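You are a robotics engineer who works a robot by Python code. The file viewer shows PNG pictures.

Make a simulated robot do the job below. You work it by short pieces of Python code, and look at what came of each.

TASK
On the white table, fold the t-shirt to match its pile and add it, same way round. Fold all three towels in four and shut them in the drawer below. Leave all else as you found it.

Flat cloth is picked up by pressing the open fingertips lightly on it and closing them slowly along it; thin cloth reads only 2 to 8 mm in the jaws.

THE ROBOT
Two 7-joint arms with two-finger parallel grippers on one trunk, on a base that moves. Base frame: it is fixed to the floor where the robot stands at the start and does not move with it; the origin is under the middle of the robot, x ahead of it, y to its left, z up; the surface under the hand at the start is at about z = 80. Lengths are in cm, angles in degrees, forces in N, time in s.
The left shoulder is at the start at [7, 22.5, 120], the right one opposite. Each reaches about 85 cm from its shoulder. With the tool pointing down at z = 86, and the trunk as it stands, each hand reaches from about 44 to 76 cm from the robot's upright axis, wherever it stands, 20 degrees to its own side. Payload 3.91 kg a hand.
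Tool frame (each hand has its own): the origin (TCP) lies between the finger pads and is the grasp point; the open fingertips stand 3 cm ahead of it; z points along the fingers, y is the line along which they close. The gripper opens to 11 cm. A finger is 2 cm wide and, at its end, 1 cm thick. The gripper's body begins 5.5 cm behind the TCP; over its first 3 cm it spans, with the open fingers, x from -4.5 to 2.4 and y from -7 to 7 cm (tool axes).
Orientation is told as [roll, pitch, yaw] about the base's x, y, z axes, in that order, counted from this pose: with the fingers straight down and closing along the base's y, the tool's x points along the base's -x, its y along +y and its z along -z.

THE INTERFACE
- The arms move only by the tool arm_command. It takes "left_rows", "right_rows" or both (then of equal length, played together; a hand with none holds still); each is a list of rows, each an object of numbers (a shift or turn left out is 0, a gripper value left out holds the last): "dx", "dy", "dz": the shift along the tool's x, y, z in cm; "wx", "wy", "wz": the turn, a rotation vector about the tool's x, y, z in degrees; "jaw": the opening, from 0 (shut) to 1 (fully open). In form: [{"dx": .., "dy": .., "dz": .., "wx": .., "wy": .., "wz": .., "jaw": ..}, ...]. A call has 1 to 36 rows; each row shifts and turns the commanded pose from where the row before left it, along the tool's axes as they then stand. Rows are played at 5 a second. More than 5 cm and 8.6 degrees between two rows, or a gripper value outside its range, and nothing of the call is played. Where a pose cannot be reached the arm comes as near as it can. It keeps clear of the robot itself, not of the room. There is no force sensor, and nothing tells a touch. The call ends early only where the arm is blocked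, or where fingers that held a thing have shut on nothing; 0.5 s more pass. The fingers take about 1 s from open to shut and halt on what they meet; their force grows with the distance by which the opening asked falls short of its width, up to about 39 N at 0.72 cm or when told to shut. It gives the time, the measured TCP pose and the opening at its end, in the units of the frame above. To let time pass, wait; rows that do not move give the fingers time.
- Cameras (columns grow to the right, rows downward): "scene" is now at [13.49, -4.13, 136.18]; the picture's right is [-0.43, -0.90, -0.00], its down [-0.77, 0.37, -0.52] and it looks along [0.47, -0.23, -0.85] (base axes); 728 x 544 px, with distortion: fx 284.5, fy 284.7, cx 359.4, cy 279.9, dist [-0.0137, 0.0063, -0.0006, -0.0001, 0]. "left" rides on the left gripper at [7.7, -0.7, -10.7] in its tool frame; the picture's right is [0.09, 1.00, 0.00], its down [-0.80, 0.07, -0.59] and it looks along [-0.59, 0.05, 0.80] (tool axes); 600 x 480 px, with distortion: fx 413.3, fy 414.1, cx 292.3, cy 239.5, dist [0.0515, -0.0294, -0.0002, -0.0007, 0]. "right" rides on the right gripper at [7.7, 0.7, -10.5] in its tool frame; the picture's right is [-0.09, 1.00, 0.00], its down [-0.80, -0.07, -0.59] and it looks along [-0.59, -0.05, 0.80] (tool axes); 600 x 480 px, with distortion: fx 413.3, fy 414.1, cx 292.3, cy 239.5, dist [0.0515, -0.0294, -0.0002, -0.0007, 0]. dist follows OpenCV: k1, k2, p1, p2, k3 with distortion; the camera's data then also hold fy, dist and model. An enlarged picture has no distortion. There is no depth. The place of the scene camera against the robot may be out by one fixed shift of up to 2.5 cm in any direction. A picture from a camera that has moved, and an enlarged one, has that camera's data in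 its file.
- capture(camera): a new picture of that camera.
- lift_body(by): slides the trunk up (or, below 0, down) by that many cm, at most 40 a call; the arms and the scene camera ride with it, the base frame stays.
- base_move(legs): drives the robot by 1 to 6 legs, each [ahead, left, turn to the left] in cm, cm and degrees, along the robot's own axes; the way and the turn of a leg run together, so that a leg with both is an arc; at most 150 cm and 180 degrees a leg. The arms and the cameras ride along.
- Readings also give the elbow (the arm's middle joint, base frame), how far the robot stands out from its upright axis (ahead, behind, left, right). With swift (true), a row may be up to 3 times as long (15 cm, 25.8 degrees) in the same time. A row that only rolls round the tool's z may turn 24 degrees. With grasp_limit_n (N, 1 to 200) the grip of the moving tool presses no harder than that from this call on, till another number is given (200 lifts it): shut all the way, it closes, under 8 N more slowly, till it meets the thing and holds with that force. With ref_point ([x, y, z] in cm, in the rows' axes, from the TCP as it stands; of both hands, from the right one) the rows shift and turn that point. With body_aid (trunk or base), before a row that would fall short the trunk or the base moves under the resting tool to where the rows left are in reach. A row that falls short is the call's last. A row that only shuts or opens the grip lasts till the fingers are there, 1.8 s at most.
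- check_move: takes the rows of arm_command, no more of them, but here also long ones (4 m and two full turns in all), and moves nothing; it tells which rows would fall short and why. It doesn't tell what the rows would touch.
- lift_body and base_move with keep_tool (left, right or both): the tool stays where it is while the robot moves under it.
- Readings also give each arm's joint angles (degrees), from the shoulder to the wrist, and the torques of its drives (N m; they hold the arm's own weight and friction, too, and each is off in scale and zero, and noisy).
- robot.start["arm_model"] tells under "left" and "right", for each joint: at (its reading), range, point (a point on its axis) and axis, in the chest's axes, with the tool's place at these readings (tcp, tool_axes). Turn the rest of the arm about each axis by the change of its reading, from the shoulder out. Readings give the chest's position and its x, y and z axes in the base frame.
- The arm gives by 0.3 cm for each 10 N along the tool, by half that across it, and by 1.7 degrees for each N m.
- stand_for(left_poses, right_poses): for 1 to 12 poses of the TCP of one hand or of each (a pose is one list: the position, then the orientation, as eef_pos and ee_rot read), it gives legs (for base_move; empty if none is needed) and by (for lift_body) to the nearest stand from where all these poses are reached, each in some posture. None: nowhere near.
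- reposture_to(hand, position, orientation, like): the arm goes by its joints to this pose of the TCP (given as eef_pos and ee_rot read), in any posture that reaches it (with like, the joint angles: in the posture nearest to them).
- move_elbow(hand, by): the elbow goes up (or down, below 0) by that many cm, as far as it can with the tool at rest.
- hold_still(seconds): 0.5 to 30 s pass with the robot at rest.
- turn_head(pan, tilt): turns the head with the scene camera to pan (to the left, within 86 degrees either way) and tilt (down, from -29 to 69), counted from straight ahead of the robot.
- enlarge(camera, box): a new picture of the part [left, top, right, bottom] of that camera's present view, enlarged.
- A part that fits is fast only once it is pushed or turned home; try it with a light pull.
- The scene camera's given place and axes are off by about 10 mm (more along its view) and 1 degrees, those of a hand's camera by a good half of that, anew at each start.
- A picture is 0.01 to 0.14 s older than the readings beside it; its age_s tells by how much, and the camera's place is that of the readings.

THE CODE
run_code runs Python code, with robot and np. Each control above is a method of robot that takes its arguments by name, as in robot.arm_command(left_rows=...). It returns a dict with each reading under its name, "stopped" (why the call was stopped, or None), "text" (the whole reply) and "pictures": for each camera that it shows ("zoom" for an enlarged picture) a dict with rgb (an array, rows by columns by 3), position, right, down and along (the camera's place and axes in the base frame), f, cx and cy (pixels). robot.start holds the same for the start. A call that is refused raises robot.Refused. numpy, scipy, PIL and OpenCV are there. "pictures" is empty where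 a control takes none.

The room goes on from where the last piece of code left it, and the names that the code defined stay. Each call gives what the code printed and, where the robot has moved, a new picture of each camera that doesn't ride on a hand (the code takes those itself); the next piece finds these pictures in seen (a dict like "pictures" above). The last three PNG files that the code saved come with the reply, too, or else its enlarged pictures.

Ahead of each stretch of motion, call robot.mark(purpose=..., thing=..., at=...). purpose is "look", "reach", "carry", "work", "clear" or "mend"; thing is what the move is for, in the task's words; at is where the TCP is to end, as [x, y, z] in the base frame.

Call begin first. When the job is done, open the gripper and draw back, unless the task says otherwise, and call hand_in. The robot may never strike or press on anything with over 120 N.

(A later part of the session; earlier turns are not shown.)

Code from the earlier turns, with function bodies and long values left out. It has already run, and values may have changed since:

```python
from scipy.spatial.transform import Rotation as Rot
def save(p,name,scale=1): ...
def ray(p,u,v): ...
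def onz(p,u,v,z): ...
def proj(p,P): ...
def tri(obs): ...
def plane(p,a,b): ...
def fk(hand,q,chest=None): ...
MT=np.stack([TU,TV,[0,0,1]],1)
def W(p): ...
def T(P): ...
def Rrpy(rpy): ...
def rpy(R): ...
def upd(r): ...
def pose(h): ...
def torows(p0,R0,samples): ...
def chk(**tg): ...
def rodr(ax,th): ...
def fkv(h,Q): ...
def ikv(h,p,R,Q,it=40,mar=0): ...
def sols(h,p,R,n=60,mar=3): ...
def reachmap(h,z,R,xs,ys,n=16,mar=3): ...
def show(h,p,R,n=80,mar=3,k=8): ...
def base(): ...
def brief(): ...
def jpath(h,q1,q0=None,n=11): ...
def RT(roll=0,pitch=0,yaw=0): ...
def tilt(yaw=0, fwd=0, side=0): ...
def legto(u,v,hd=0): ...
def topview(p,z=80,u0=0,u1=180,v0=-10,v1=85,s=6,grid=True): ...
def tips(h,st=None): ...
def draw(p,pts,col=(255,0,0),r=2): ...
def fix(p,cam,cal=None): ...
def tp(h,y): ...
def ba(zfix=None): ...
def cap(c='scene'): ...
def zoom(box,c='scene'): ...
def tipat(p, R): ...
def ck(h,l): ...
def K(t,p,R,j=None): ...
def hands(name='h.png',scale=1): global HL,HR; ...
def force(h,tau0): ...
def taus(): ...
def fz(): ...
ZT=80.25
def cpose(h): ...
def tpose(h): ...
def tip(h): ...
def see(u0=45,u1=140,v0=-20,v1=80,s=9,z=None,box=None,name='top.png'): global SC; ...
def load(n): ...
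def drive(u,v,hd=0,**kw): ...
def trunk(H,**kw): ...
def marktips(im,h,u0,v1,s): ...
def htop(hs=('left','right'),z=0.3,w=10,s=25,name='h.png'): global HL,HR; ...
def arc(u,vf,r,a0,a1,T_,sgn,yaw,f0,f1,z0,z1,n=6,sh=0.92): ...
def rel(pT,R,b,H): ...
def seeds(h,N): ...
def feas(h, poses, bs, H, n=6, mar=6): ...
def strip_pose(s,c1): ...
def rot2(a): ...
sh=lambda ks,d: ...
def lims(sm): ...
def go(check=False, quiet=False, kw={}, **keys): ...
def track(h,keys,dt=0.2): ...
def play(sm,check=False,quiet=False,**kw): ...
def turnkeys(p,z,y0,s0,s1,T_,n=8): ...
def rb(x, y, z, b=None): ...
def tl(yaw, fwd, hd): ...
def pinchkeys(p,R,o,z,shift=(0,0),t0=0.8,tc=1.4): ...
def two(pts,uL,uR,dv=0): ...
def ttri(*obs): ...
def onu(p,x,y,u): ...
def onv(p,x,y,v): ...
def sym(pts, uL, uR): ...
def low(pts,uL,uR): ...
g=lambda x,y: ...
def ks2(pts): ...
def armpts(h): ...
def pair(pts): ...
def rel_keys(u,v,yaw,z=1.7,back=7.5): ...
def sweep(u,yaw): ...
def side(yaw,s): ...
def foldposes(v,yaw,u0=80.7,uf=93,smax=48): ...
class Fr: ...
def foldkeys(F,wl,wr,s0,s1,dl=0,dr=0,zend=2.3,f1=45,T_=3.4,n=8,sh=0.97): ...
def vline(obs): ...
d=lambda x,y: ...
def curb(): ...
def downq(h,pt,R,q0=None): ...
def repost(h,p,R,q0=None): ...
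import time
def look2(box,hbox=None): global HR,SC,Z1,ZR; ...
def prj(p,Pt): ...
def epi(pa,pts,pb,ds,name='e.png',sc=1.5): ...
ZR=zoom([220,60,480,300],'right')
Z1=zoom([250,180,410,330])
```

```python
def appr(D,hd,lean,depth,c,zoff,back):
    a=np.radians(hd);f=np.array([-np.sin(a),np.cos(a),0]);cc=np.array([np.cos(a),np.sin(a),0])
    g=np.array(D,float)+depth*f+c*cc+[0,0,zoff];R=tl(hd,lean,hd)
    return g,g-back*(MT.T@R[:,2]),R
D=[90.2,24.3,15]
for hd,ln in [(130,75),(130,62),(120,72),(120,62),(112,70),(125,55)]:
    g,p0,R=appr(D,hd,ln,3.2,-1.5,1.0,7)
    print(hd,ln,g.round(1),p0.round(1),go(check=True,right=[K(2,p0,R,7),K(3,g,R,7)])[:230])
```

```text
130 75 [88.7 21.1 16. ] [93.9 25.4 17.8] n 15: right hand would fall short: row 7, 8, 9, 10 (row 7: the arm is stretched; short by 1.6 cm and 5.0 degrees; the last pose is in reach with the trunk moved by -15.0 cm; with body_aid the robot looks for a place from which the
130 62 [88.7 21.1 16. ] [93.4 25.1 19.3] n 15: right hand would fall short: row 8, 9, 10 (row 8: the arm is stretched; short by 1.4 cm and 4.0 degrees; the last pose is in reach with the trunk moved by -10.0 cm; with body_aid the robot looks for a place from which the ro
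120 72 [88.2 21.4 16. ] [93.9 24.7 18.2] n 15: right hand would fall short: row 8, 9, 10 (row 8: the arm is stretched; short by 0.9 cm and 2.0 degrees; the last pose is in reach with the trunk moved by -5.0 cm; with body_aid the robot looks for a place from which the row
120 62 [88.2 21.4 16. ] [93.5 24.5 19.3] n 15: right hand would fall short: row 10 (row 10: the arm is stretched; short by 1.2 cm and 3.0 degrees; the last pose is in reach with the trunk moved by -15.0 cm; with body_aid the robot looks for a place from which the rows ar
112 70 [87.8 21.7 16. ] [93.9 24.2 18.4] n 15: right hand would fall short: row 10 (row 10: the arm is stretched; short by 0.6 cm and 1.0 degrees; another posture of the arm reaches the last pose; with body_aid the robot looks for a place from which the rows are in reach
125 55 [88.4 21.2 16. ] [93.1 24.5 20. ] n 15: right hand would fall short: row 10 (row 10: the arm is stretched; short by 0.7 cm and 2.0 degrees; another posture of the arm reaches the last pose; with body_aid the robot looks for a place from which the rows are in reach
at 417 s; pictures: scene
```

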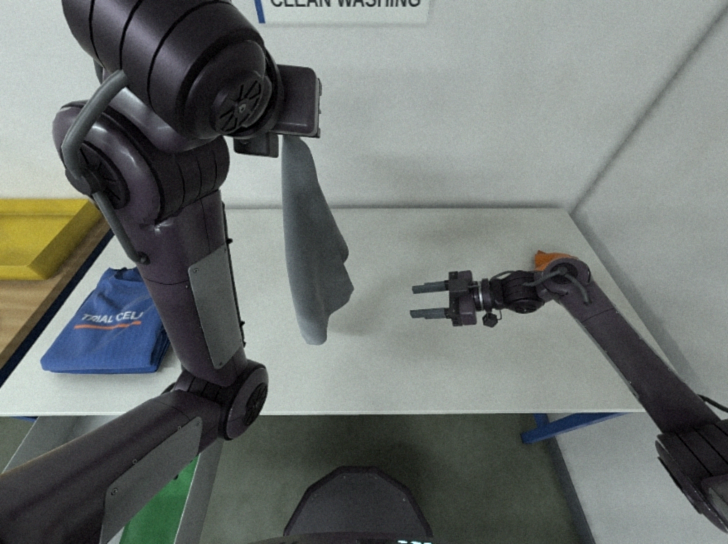

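```python
D2=np.array([92,17.5,18.5])
g,p0,R=appr(D2,120,70,3.2,-1.5,1.0,10)
kk=dict(left=[K(2.6,[84,15.5,60.5],tilt(-203,70),0)],right=[K(2.6,p0,R,7)])
tx=go(check=True,**kk);print(g,p0,tx[:300])
if 'short' not in tx:
    go(**kk);time.sleep(2)
    look2([260,200,420,380],[150,0,470,300])
```

```text
[89.98 14.6  19.5 ] [98.12 19.3  22.92] n 13: every row is in reach
t 420.2 base uv [ 91.93 -33.34] hd 0.0 chest z 138.04 stopped None
  left T [ 83.99  12.65 141.74] rpyT [-47.1  60.1 128.9] open 0.4 q [  37   -6  -21  138  -42 -114 -148]
  right T [100.61  20.75 104.16] rpyT [  0.7 -69.9 119.3] open 7.03 q [  78   10 -126   29  -56   95    2]
widths (543, 728, 3) (479, 600, 3)
at 422 s; pictures: scene, z.png
```

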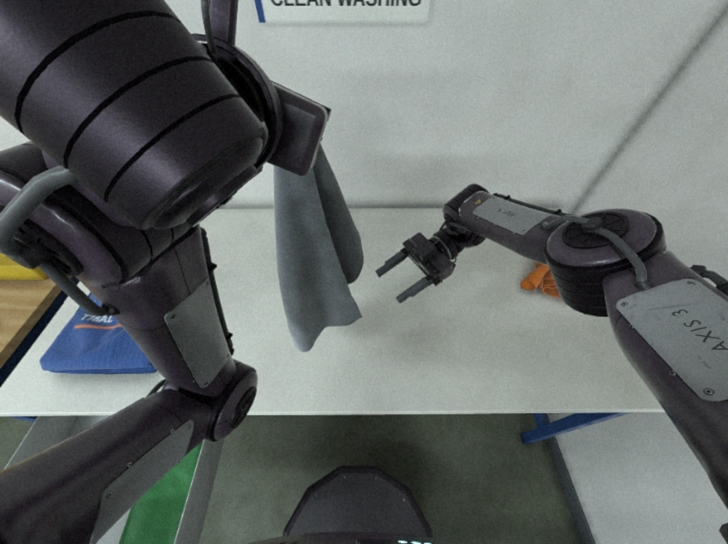

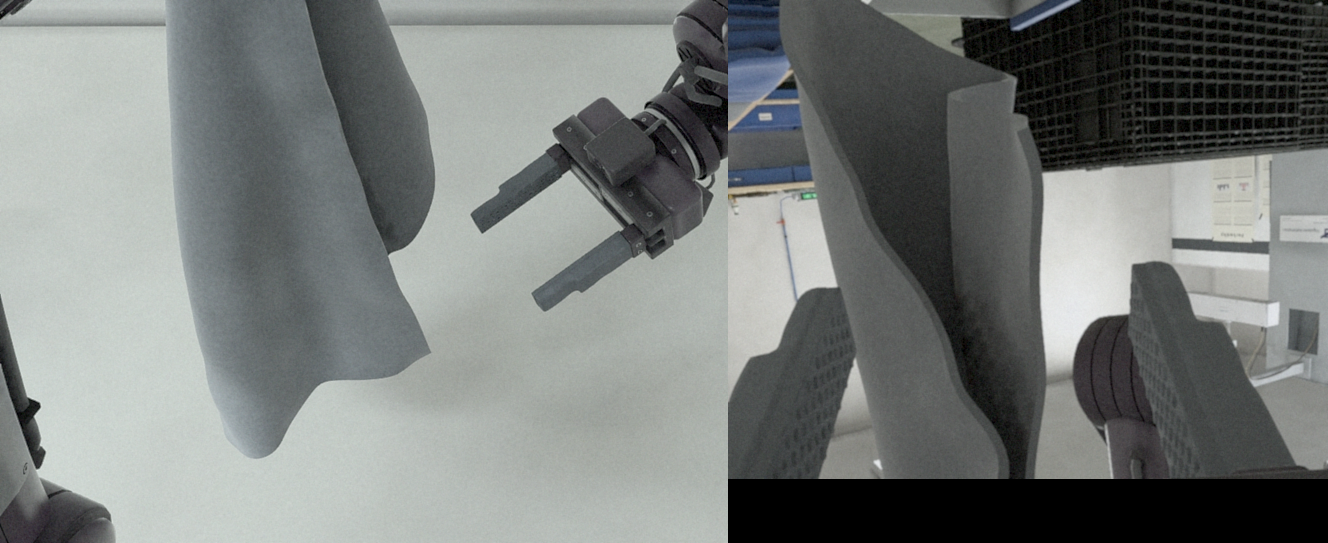

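```python
time.sleep(2)
look2([260,200,420,380],[150,0,470,300])
epi(ZR,[(294,118),(310,200),(312,330),(180,260),(255,430)],Z1,list(range(16,38,1)))
```

```text
widths (543, 728, 3) (479, 600, 3)
red [(16, array([99.3, 18.7, 18.5])), (19, array([96.7, 17.2, 18.2])), (22, array([94.1, 15.7, 18. ])), (25, array([91.5, 14.2, 17.7])), (28, array([89. , 12.7, 17.5])), (31, array([86.4, 11.2, 17.2])), (34, array([83.8,  9.7, 17. ])), (37, array([81.2,  8.2, 16.7]))]
blue [(16, array([99.4, 18.5, 20.3])), (19, array([96.8, 16.9, 20.4])), (22, array([94.2, 15.4, 20.4])), (25, array([91.7, 13.8, 20.5])), (28, array([89.1, 12.3, 20.6])), (31, array([86.5, 10.7, 20.7])), (34, array([84. ,  9.2, 20.8])), (37, array([81.4,  7.6, 20.9]))]
green [(16, array([99.6, 18.8, 23.3])), (19, array([97.1, 17.3, 23.9])), (22, array([94.6, 15.8, 24.5])), (25, array([92. , 14.3, 25.2])), (28, array([89.5, 12.8, 25.8])), (31, array([87. , 11.3, 26.5])), (34, array([84.5,  9.9, 27.1])), (37, array([81.9,  8.4, 27.8]))]
orange [(16, array([98.1, 21.3, 21.4])), (19, array([95.3, 20.3, 21.7])), (22, array([92.5, 19.3, 22. ])), (25, array([89.7, 18.3, 22.2])), (28, array([86.9, 17.3, 22.5])), (31, array([84. , 16.3, 22.8])), (34, array([81.2, 15.3, 23.1])), (37, array([78.4, 14.2, 23.4]))]
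magenta [(16, array([99.5, 20.5, 25.4])), (19, array([96.9, 19.3, 26.5])), (22, array([94.4, 18.1, 27.5])), (25, array([91.8, 16.9, 28.6])), (28, array([89.3, 15.7, 29.6])), (31, array([86.7, 14.6, 30.7])), (34, array([84.2, 13.4, 31.7])), (37, array([81.6, 12.2, 32.8]))]
at 422 s; pictures: z.png, e.png
```

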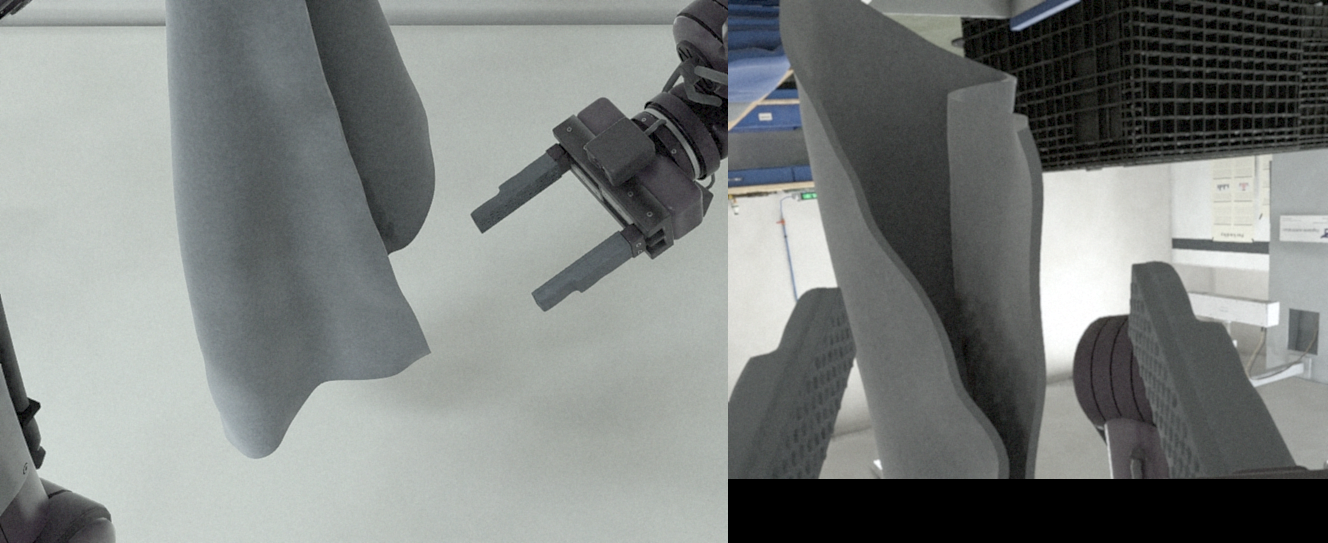

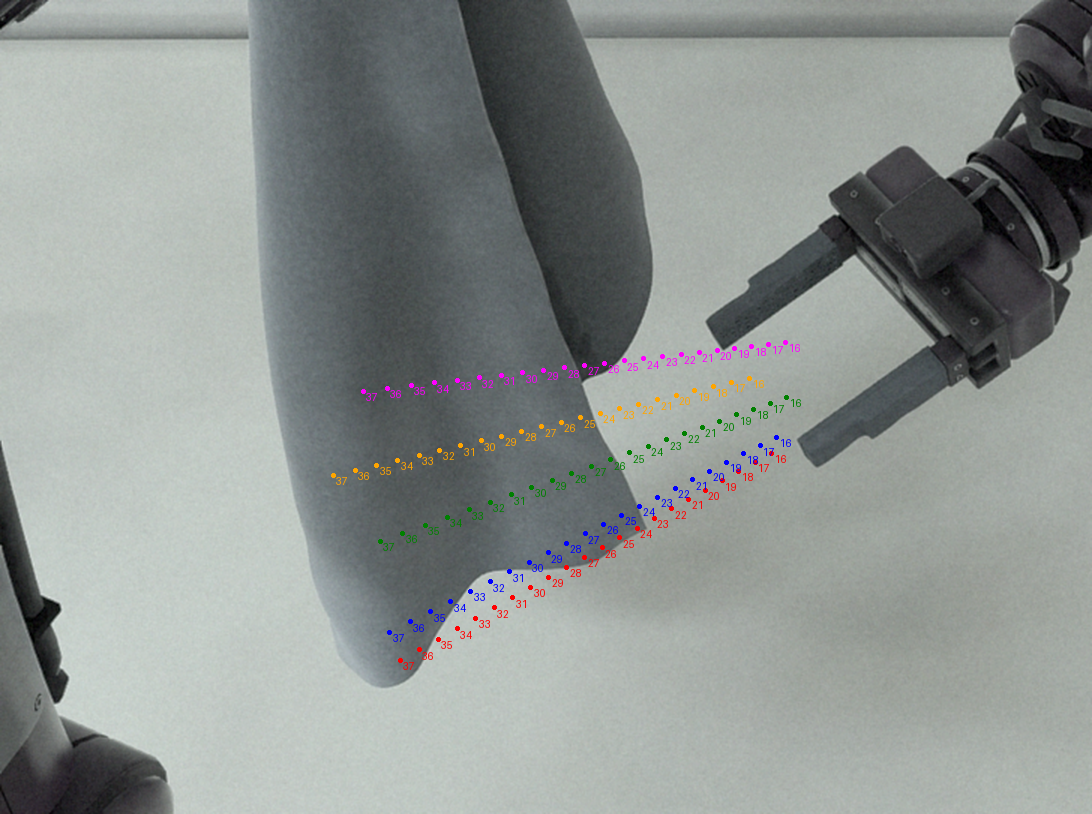

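```python
R=tl(114,75,114);g=np.array([89.6,13.2,18.8]);ax=MT.T@R[:,2]
robot.mark(purpose='reach',thing='second corner of the grey towel',at=[float(x) for x in W(g+[0,0,ZT])])
go(right=[K(1.0,g-6*ax+[0,0,-0.4],R,4.6),K(2.0,g,R,4.6)])
look2([280,240,440,380],[150,60,470,330])
```

```text
t 424.2 base uv [ 91.93 -33.34] hd 0.0 chest z 138.02 stopped None
  left T [ 83.96  12.67 141.74] rpyT [-47.   60.1 128.9] open 0.4 q [  38   -6  -21  138  -42 -114 -148]
  right T [92.2  14.32 99.78] rpyT [ -0.8 -75.  115.1] open 4.6 q [ 61  19 -87  46 -67  60  -1]
widths (543, 728, 3) (479, 600, 3)
at 424 s; pictures: scene, z.png
```

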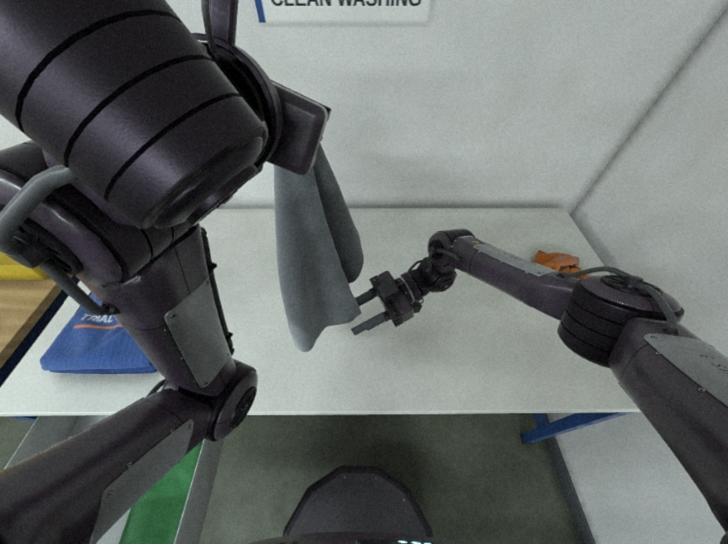

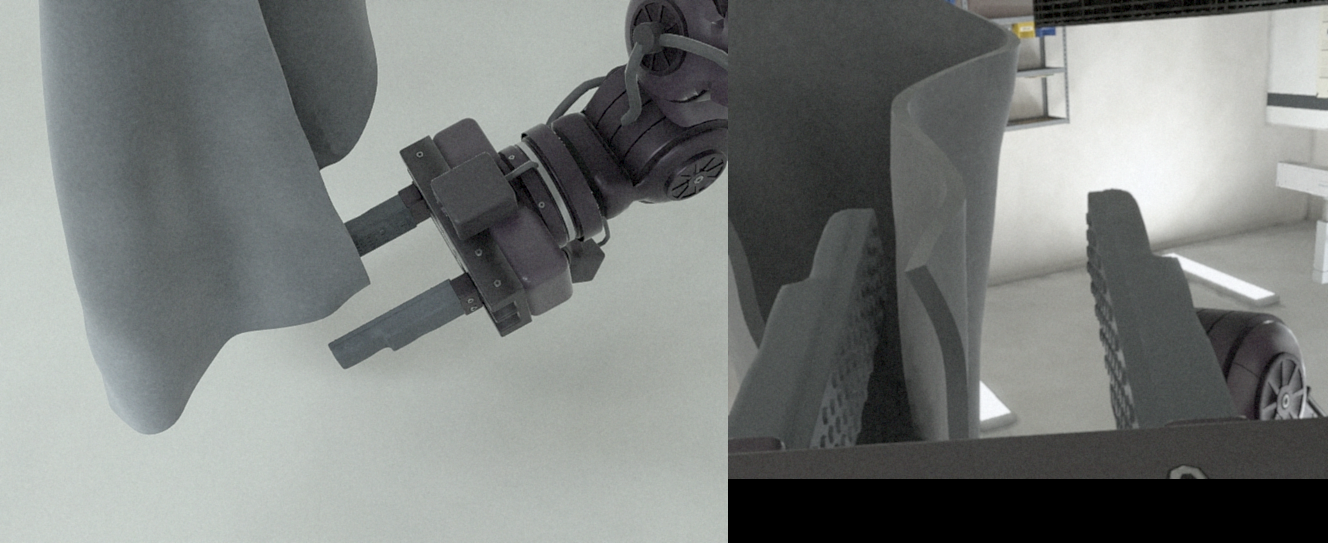

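```python
g2=g+0.8*np.array([np.cos(np.radians(114)),np.sin(np.radians(114)),0])
go(right=[K(1.0,g2,R,0),K(1.4,g2,R,0)])
from scipy.spatial.transform import Slerp
def mid(Ra,Rb,s): return Slerp([0,1],Rot.from_matrix(np.array([Ra,Rb])))(s).as_matrix()
Rm=mid(R,tilt(90,60),0.5)
kk=dict(left=[K(1.8,[80,17,54],tilt(-150,66),0),K(3.8,[72,20,40],tilt(-90,60),0)],right=[K(1.8,[101,15,31],Rm,0),K(3.8,[112,20,40],tilt(90,60),0)])
print(go(check=True,**kk)[:500])
```

```text
t 425.8 base uv [ 91.93 -33.34] hd 0.0 chest z 138.02 stopped None
  left T [ 83.98  12.65 141.74] rpyT [-47.1  60.1 128.9] open 0.4 q [  38   -6  -21  138  -42 -114 -148]
  right T [91.96 15.12 99.85] rpyT [  0.1 -75.1 113.7] open 0.33 q [ 62  17 -89  44 -66  62  -1]
n 19: every row is in reach
at 426 s; pictures: scene
```

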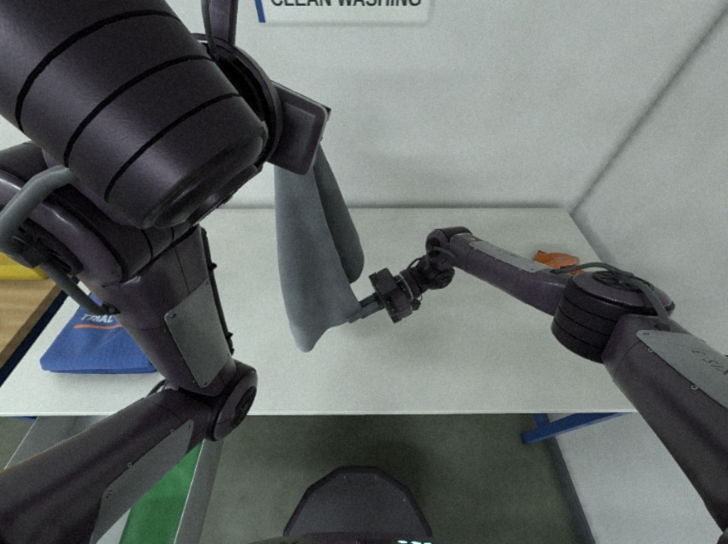

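```python
robot.mark(purpose='work',thing='spread the grey towel',at=[float(x) for x in W(np.array([112,17,ZT+36]))])
kk=dict(left=[K(1.8,[80,16,53],tilt(-150,66),0),K(3.8,[72,17,36],tilt(-90,58),0)],right=[K(1.8,[101,15,30],Rm,0),K(3.8,[112,17,36],tilt(90,58),0)])
go(**kk);time.sleep(1.5)
hands('h.png');Z1=zoom([200,170,530,420]);save(Z1,'z.png')
```

```text
t 430.7 base uv [ 91.93 -33.34] hd 0.0 chest z 138.0 stopped None
  left T [ 71.97  14.48 117.85] rpyT [ 57.9   0.1 -90. ] open 0.4 q [ -4  42  -8 140 -29 -69 -22]
  right T [112.03  14.52 117.84] rpyT [-57.9  -0.   89.9] open 0.33 q [ 45  71 -55 139 -47 -61  31]
at 433 s; pictures: scene, h.png, z.png
```

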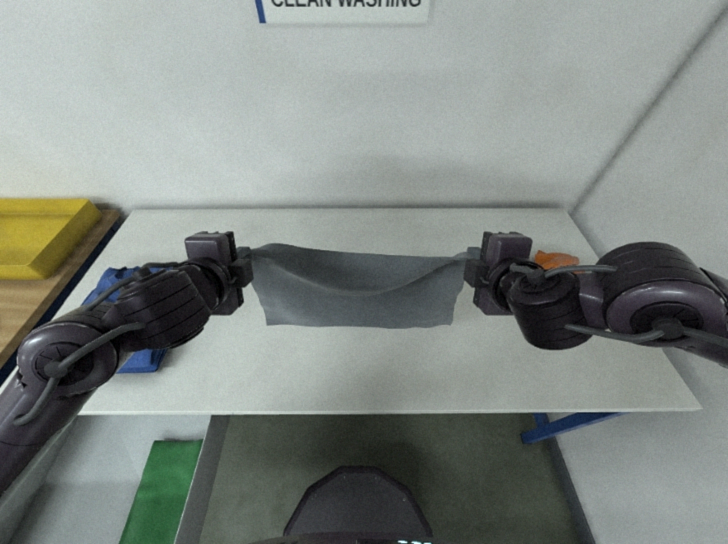

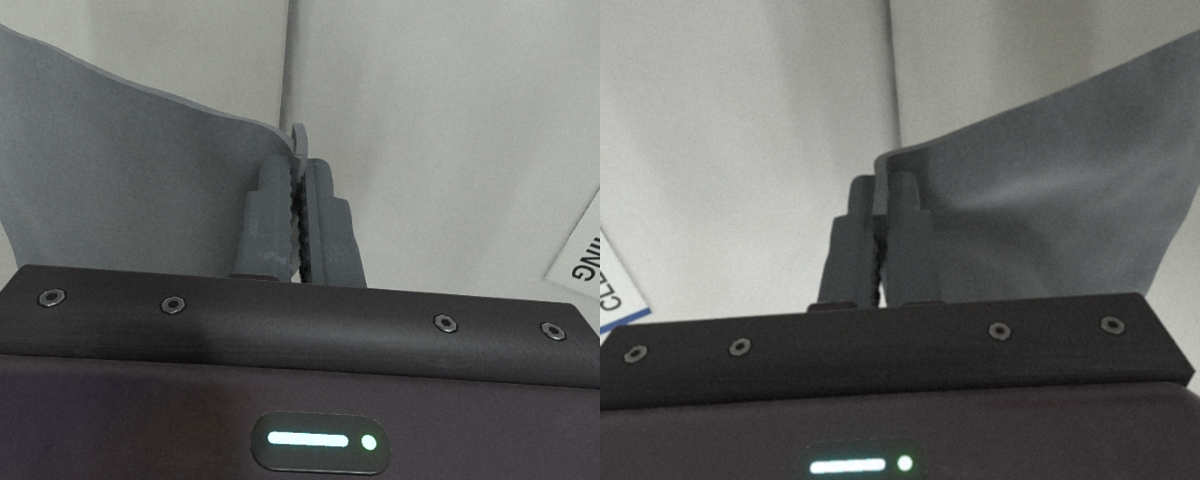

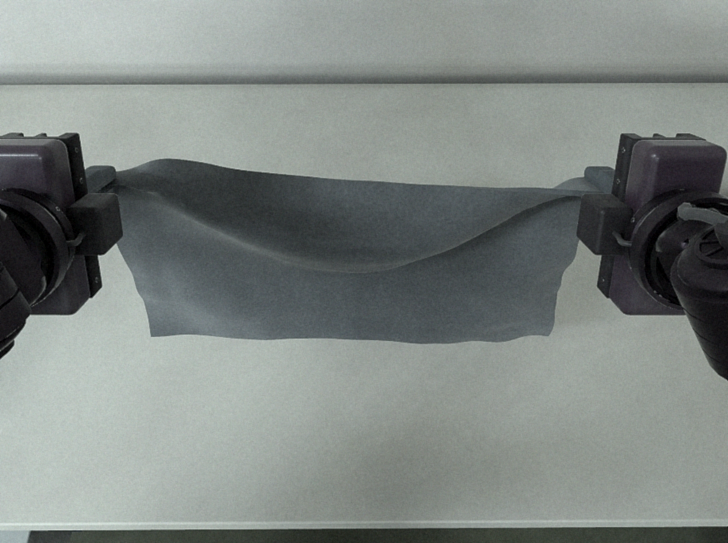

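```python
Z1=zoom([200,170,530,420]);save(Z1,'z.png');hands('h.png')
for px in [(151,336),(552,334),(350,340)]:
    print(px,[onv(Z1,*px,v) for v in (15,16,17,18,19)])
print(force('left',taus()['left']) if False else '')
```

```text
(151, 336) [array([70.1, 15. , 13. ]), array([69.4, 16. , 11.2]), array([68.7, 17. ,  9.3]), array([68.1, 18. ,  7.5]), array([67.4, 19. ,  5.6])]
(552, 334) [array([114.2,  15. ,  13.6]), array([114.9,  16. ,  11.8]), array([115.6,  17. ,  10. ]), array([116.3,  18. ,   8.2]), array([117. ,  19. ,   6.3])]
(350, 340) [array([92.1, 15. , 12.2]), array([92.1, 16. , 10.3]), array([92.1, 17. ,  8.4]), array([92.1, 18. ,  6.6]), array([92.1, 19. ,  4.7])]
at 433 s; pictures: z.png, h.png
```

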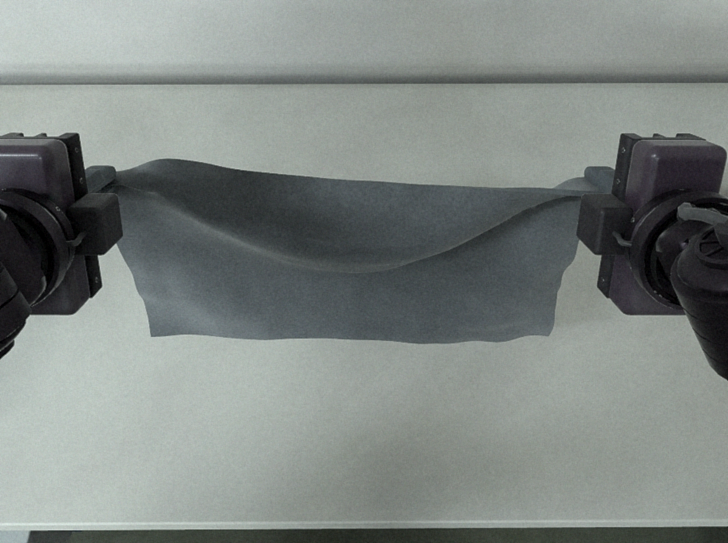

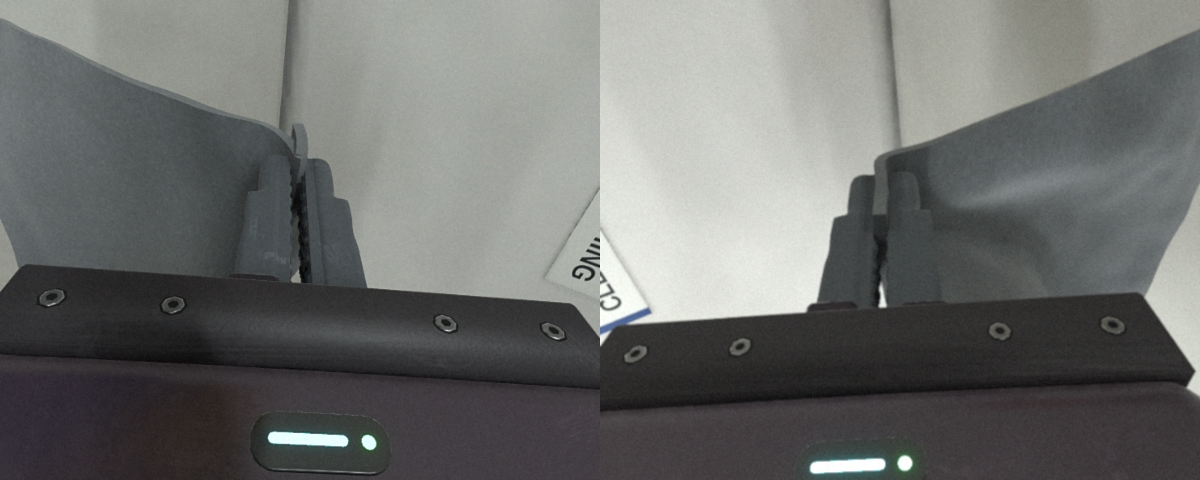

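```python
robot.mark(purpose='work',thing='fold the grey towel in half',at=[float(x) for x in W(np.array([113,23,ZT+2]))])
a=[(1.2,92,15.5,31,58,21.2,0),(1.9,92,19,26.3,57,21.3,0),(2.8,92,25.5,19.5,54,21.3,0),(3.9,92,32.5,12.4,50,21.3,0)]
b=[(4.6,92,30,9.3,50,21.3,0),(5.2,92,26.5,5.5,50,21.3,0),(6,92,23,2,50,21.3,0)]
tx=go(check=True,**pair(a+b));print(tx[:400])
if 'short' not in tx:
    go(**pair(a));hands('h.png');see(55,130,0,55,12,box=[200,200,530,420])
```

```text
n 30: every row is in reach
t 437.0 base uv [ 91.93 -33.34] hd 0.0 chest z 138.03 stopped None
  left T [70.79 30.11 94.62] rpyT [ 50.3   0.  -90.2] open 0.38 q [ 21  34 -42  84  -2 -40 -37]
  right T [113.15  30.17  94.64] rpyT [-50.3  -0.1  90.3] open 0.33 q [ 42  44 -73  84  -4 -39 -10]
at 437 s; pictures: scene, h.png, top.png
```

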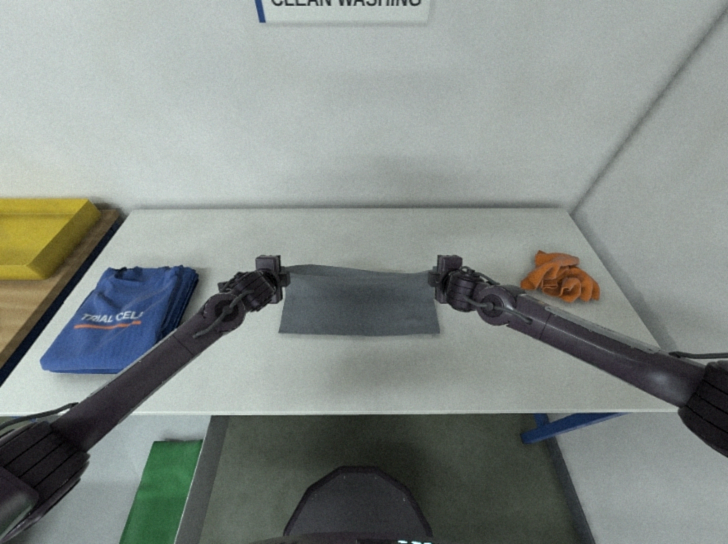

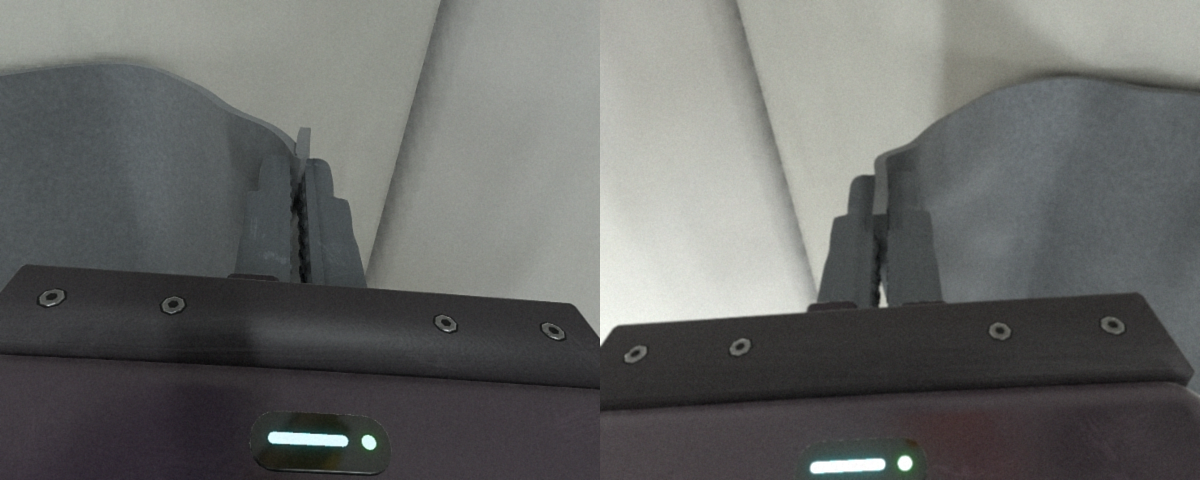

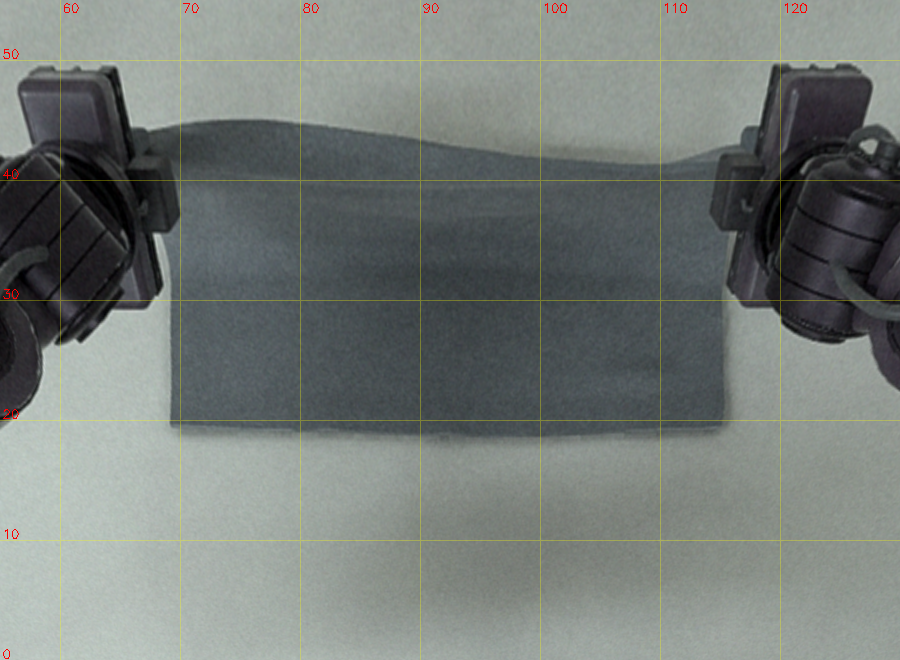

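```python
def pair2(pts): # (t, uL,vL, uR,vR, z, lean, opening)
    return dict(left=[K(t,[a,b,z],tilt(-90,f),o) for t,a,b,c,d,z,f,o in pts],right=[K(t,[c,d,z],tilt(90,f),o) for t,a,b,c,d,z,f,o in pts])
go(**pair2([(0.8,70.7,31,113.3,30.8,9.8,50,0),(1.6,70.7,27.5,113.3,27,6.2,51,0),(2.5,70.7,23.9,113.3,23.1,2.0,52,0)]))
hands('h.png');see(55,130,0,55,12,box=[200,200,530,420])
```

```text
t 440.4 base uv [ 91.93 -33.34] hd 0.0 chest z 138.03 stopped None
  left T [70.78 21.51 84.1 ] rpyT [ 51.6  -0.1 -89.8] open 0.38 q [ 10  33 -51  79  17 -29 -41]
  right T [113.31  20.77  84.14] rpyT [-51.6   0.1  89.7] open 0.33 q [ 31  42 -85  80  21 -35 -17]
at 440 s; pictures: scene, h.png, top.png
```

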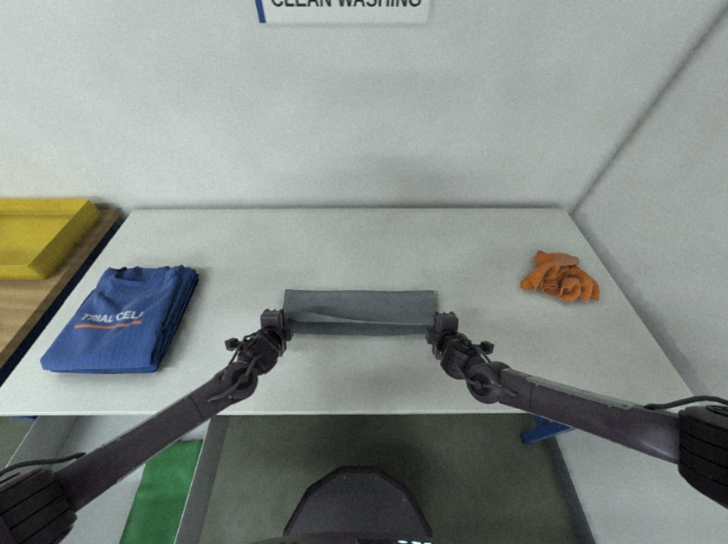

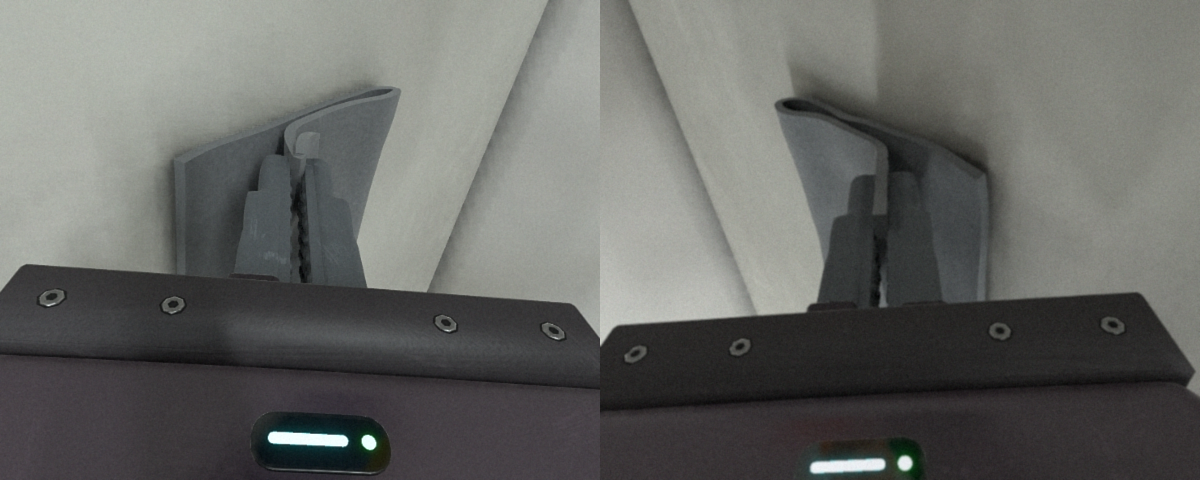

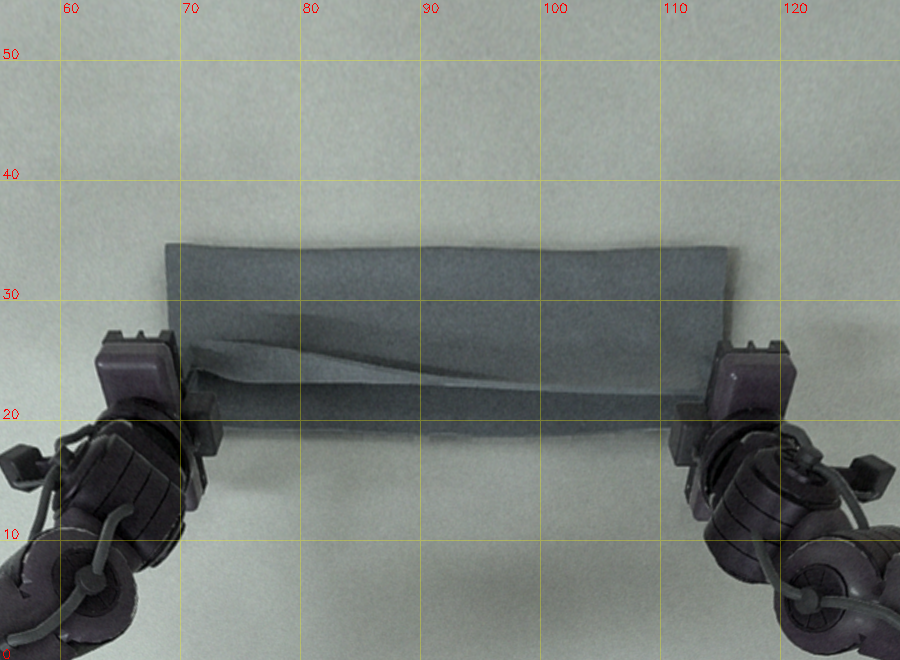

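```python
robot.mark(purpose='clear',thing='grey towel',at=[float(x) for x in W(np.array([110,15,ZT+10]))])
go(left=[K(0.8,[70.7,23.9,2.6],tilt(-90,48),2.6),K(1.8,[71,24.6,3.0],tilt(-90,25),5.5),K(2.8,[71,24.8,2.6],tilt(-90,12),6.5)],
   right=[K(0.8,[113.3,22.8,2.4],tilt(90,54),2.2),K(1.8,[113.3,16.5,2.8],tilt(90,56),2.6),K(2.8,[114,14,10],tilt(90,45),3)])
hands('h.png');see(55,130,0,55,12,box=[200,200,530,420])
```

```text
t 444.0 base uv [ 91.93 -33.34] hd 0.0 chest z 138.0 stopped None
  left T [70.97 24.22 85.8 ] rpyT [ 12.1   0.1 -90. ] open 6.6 q [ 28  18 -24  61 -48 -60 -27]
  right T [114.08  11.77  92.38] rpyT [-45.2   0.   90. ] open 2.92 q [ 29  62 -84 112  17 -48 -16]
at 444 s; pictures: scene, h.png, top.png
```

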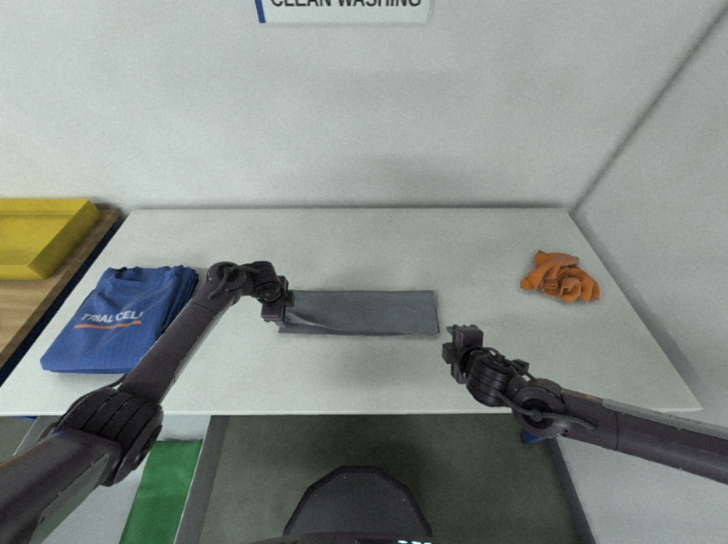

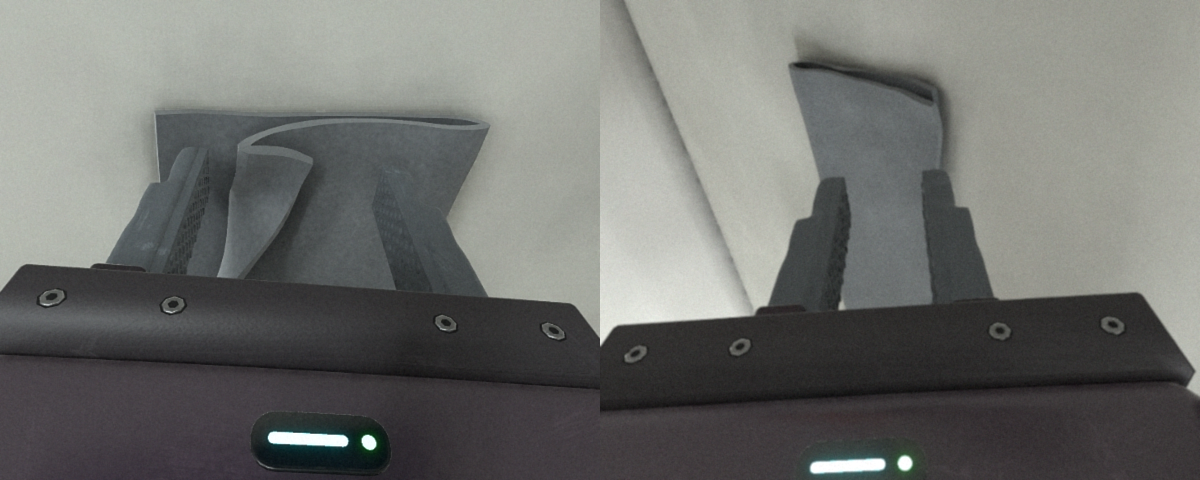

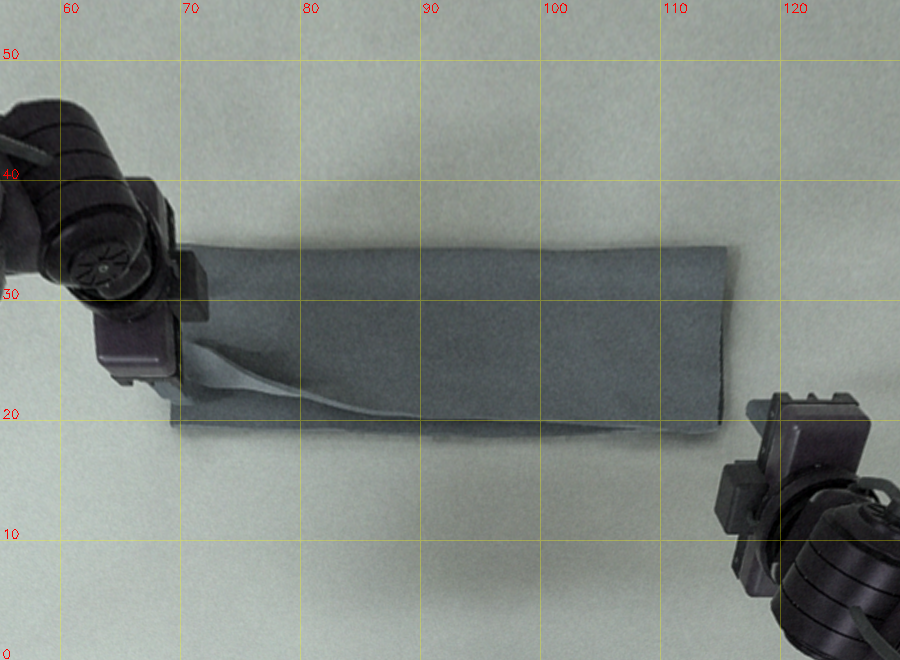

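```python
robot.mark(purpose='work',thing='smooth the corner of the grey towel',at=[float(x) for x in W(np.array([71.3,16,ZT+1.2]))])
kk=dict(left=[K(0.7,[71.4,24.2,1.5],tilt(-90,2),6.5),K(1.5,[71.4,20,1.4],tilt(-90,0),6.5),K(2.2,[71.4,16.6,1.15],tilt(-90,0),6.5),K(3.0,[73,15.5,7],tilt(-80,2),6.5)])
go(**kk)
hands('h.png');see(55,130,0,55,12,box=[200,200,530,420])
```

```text
t 447.7 base uv [ 91.93 -33.34] hd 0.0 chest z 137.99 stopped None
  left T [72.98 15.37 90.24] rpyT [  2.1  -0.4 -79.9] open 6.6 q [ 16   0   7  77 -78 -92  -9]
  right T [114.08  11.82  92.39] rpyT [-45.3   0.   90. ] open 2.92 q [ 29  62 -84 112  17 -48 -16]
at 448 s; pictures: scene, h.png, top.png
```

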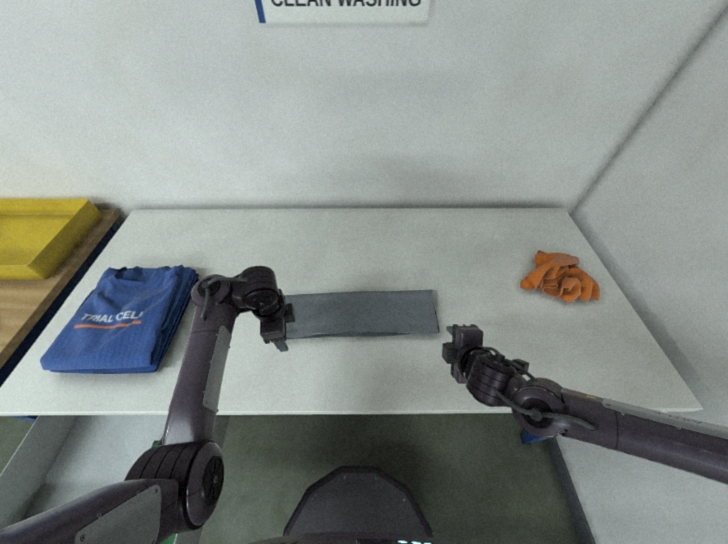

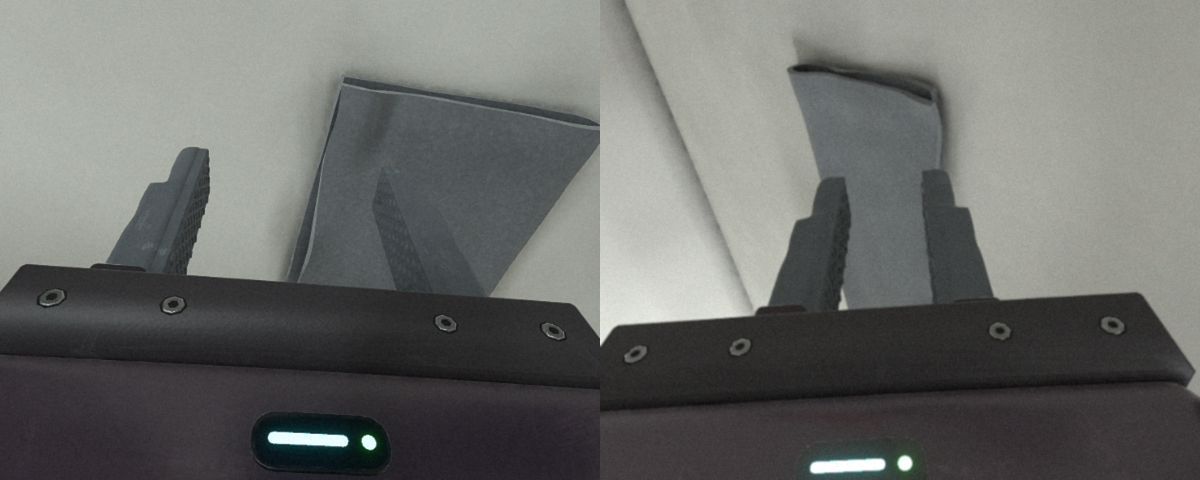

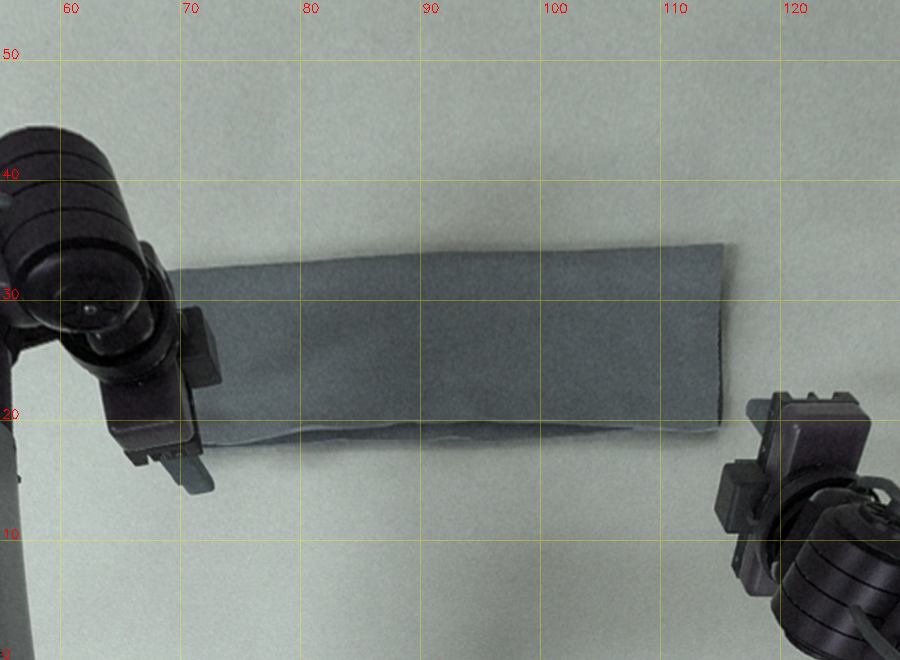

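```python
for px in [(346,77),(342,85),(598,127)]: print('L',T(onz(HL,*px,ZT+0.4)).round(1))
for px in [(189,68),(334,88),(336,103)]: print('R',T(onz(HR,*px,ZT+0.5)).round(1))
R=tilt(2.4,3)
print(go(check=True,left=[K(1.6,[90,25,5],R,7.5),K(2.2,[92.4,26,0.1],R,7.5)])[:300])
```

```text
L [70.3 17.7 80.6]
L [70.7 17.6 80.6]
L [69.4 31.6 80.6]
R [114.   35.8  80.8]
R [114.9  19.7  80.8]
R [114.1  19.6  80.8]
n 16: left hand would fall short: row 16 (row 16: the arm would meet the robot's body; short by 1.2 cm and 0.0 degrees; the last pose is in reach with the trunk moved by -15.0 cm; with body_aid the robot looks for a place from which the rows are in reach)
at 448 s; pictures: scene
```

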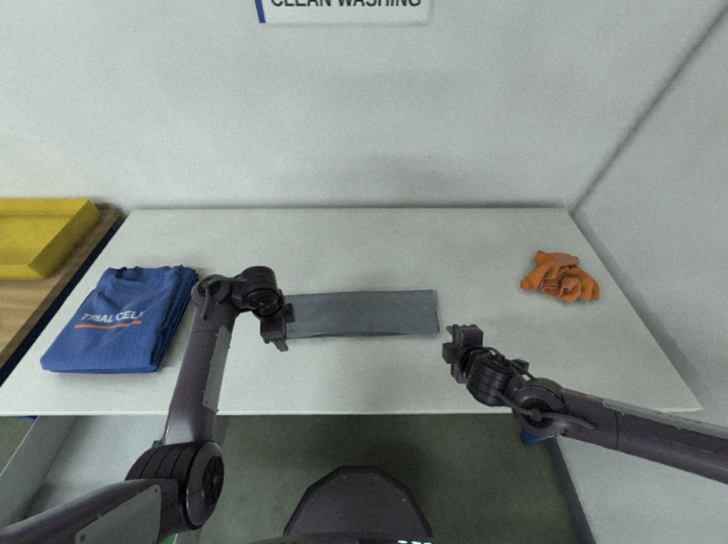

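```python
for f in (6,8,10,12):
    R=tl(2.6,f,2.6)
    print(f,go(check=True,left=[K(1.6,[90,25,5],R,7.0),K(2.2,[92.4,25.9,-0.1],R,7.0)])[:200])
```

```text
6 n 16: every row is in reach
8 n 16: every row is in reach
10 n 16: every row is in reach
12 n 16: every row is in reach
at 448 s; pictures: scene
```

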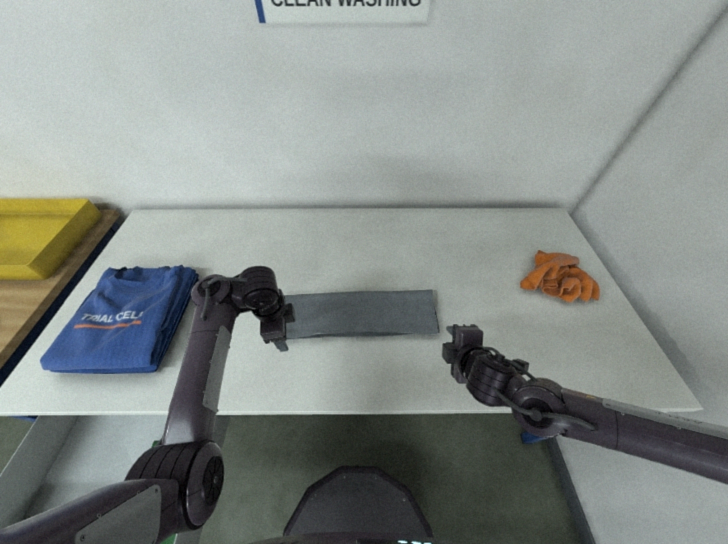

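```python
R=tl(2.6,7,2.6);c=np.array([92.35,25.9])
robot.mark(purpose='reach',thing='middle of the grey towel',at=[float(x) for x in W(np.r_[c,ZT+3])])
go(left=[K(1.8,[90,24.8,5],R,6.5),K(2.4,np.r_[c,1.8],R,6.5)],quiet=True)
t0=taus()
go(left=[K(0.6,np.r_[c,0.2],R,6.5)],quiet=True);fz()
go(left=[K(0.2,np.r_[c,0.2],R,6.5),K(2.0,np.r_[c,0.2],R,0),K(2.4,np.r_[c,0.2],R,0)]);fz()
hands('h.png');see(55,130,0,55,12,box=[200,200,530,420])
```

```text
[(0.48, array([ 0.2, -0.3,  4.6]), 6.47), (9.12, array([ 0.3,  0.4, -1. ]), 2.92)]
t 457.4 base uv [ 91.93 -33.34] hd 0.0 chest z 138.06 stopped None
  left T [92.36 25.61 83.71] rpyT [ 0.  -7.2  2.8] open 0.93 q [ 40 -14 -26  28  -7 -63  38]
  right T [114.11  11.78  92.39] rpyT [-45.3  -0.1  90. ] open 2.92 q [ 29  62 -84 112  17 -48 -16]
[(0.46, array([-0.8, -0.5,  4.7]), 0.93), (9.14, array([-0.2,  0.6, -0.8]), 2.92)]
at 457 s; pictures: scene, h.png, top.png
```

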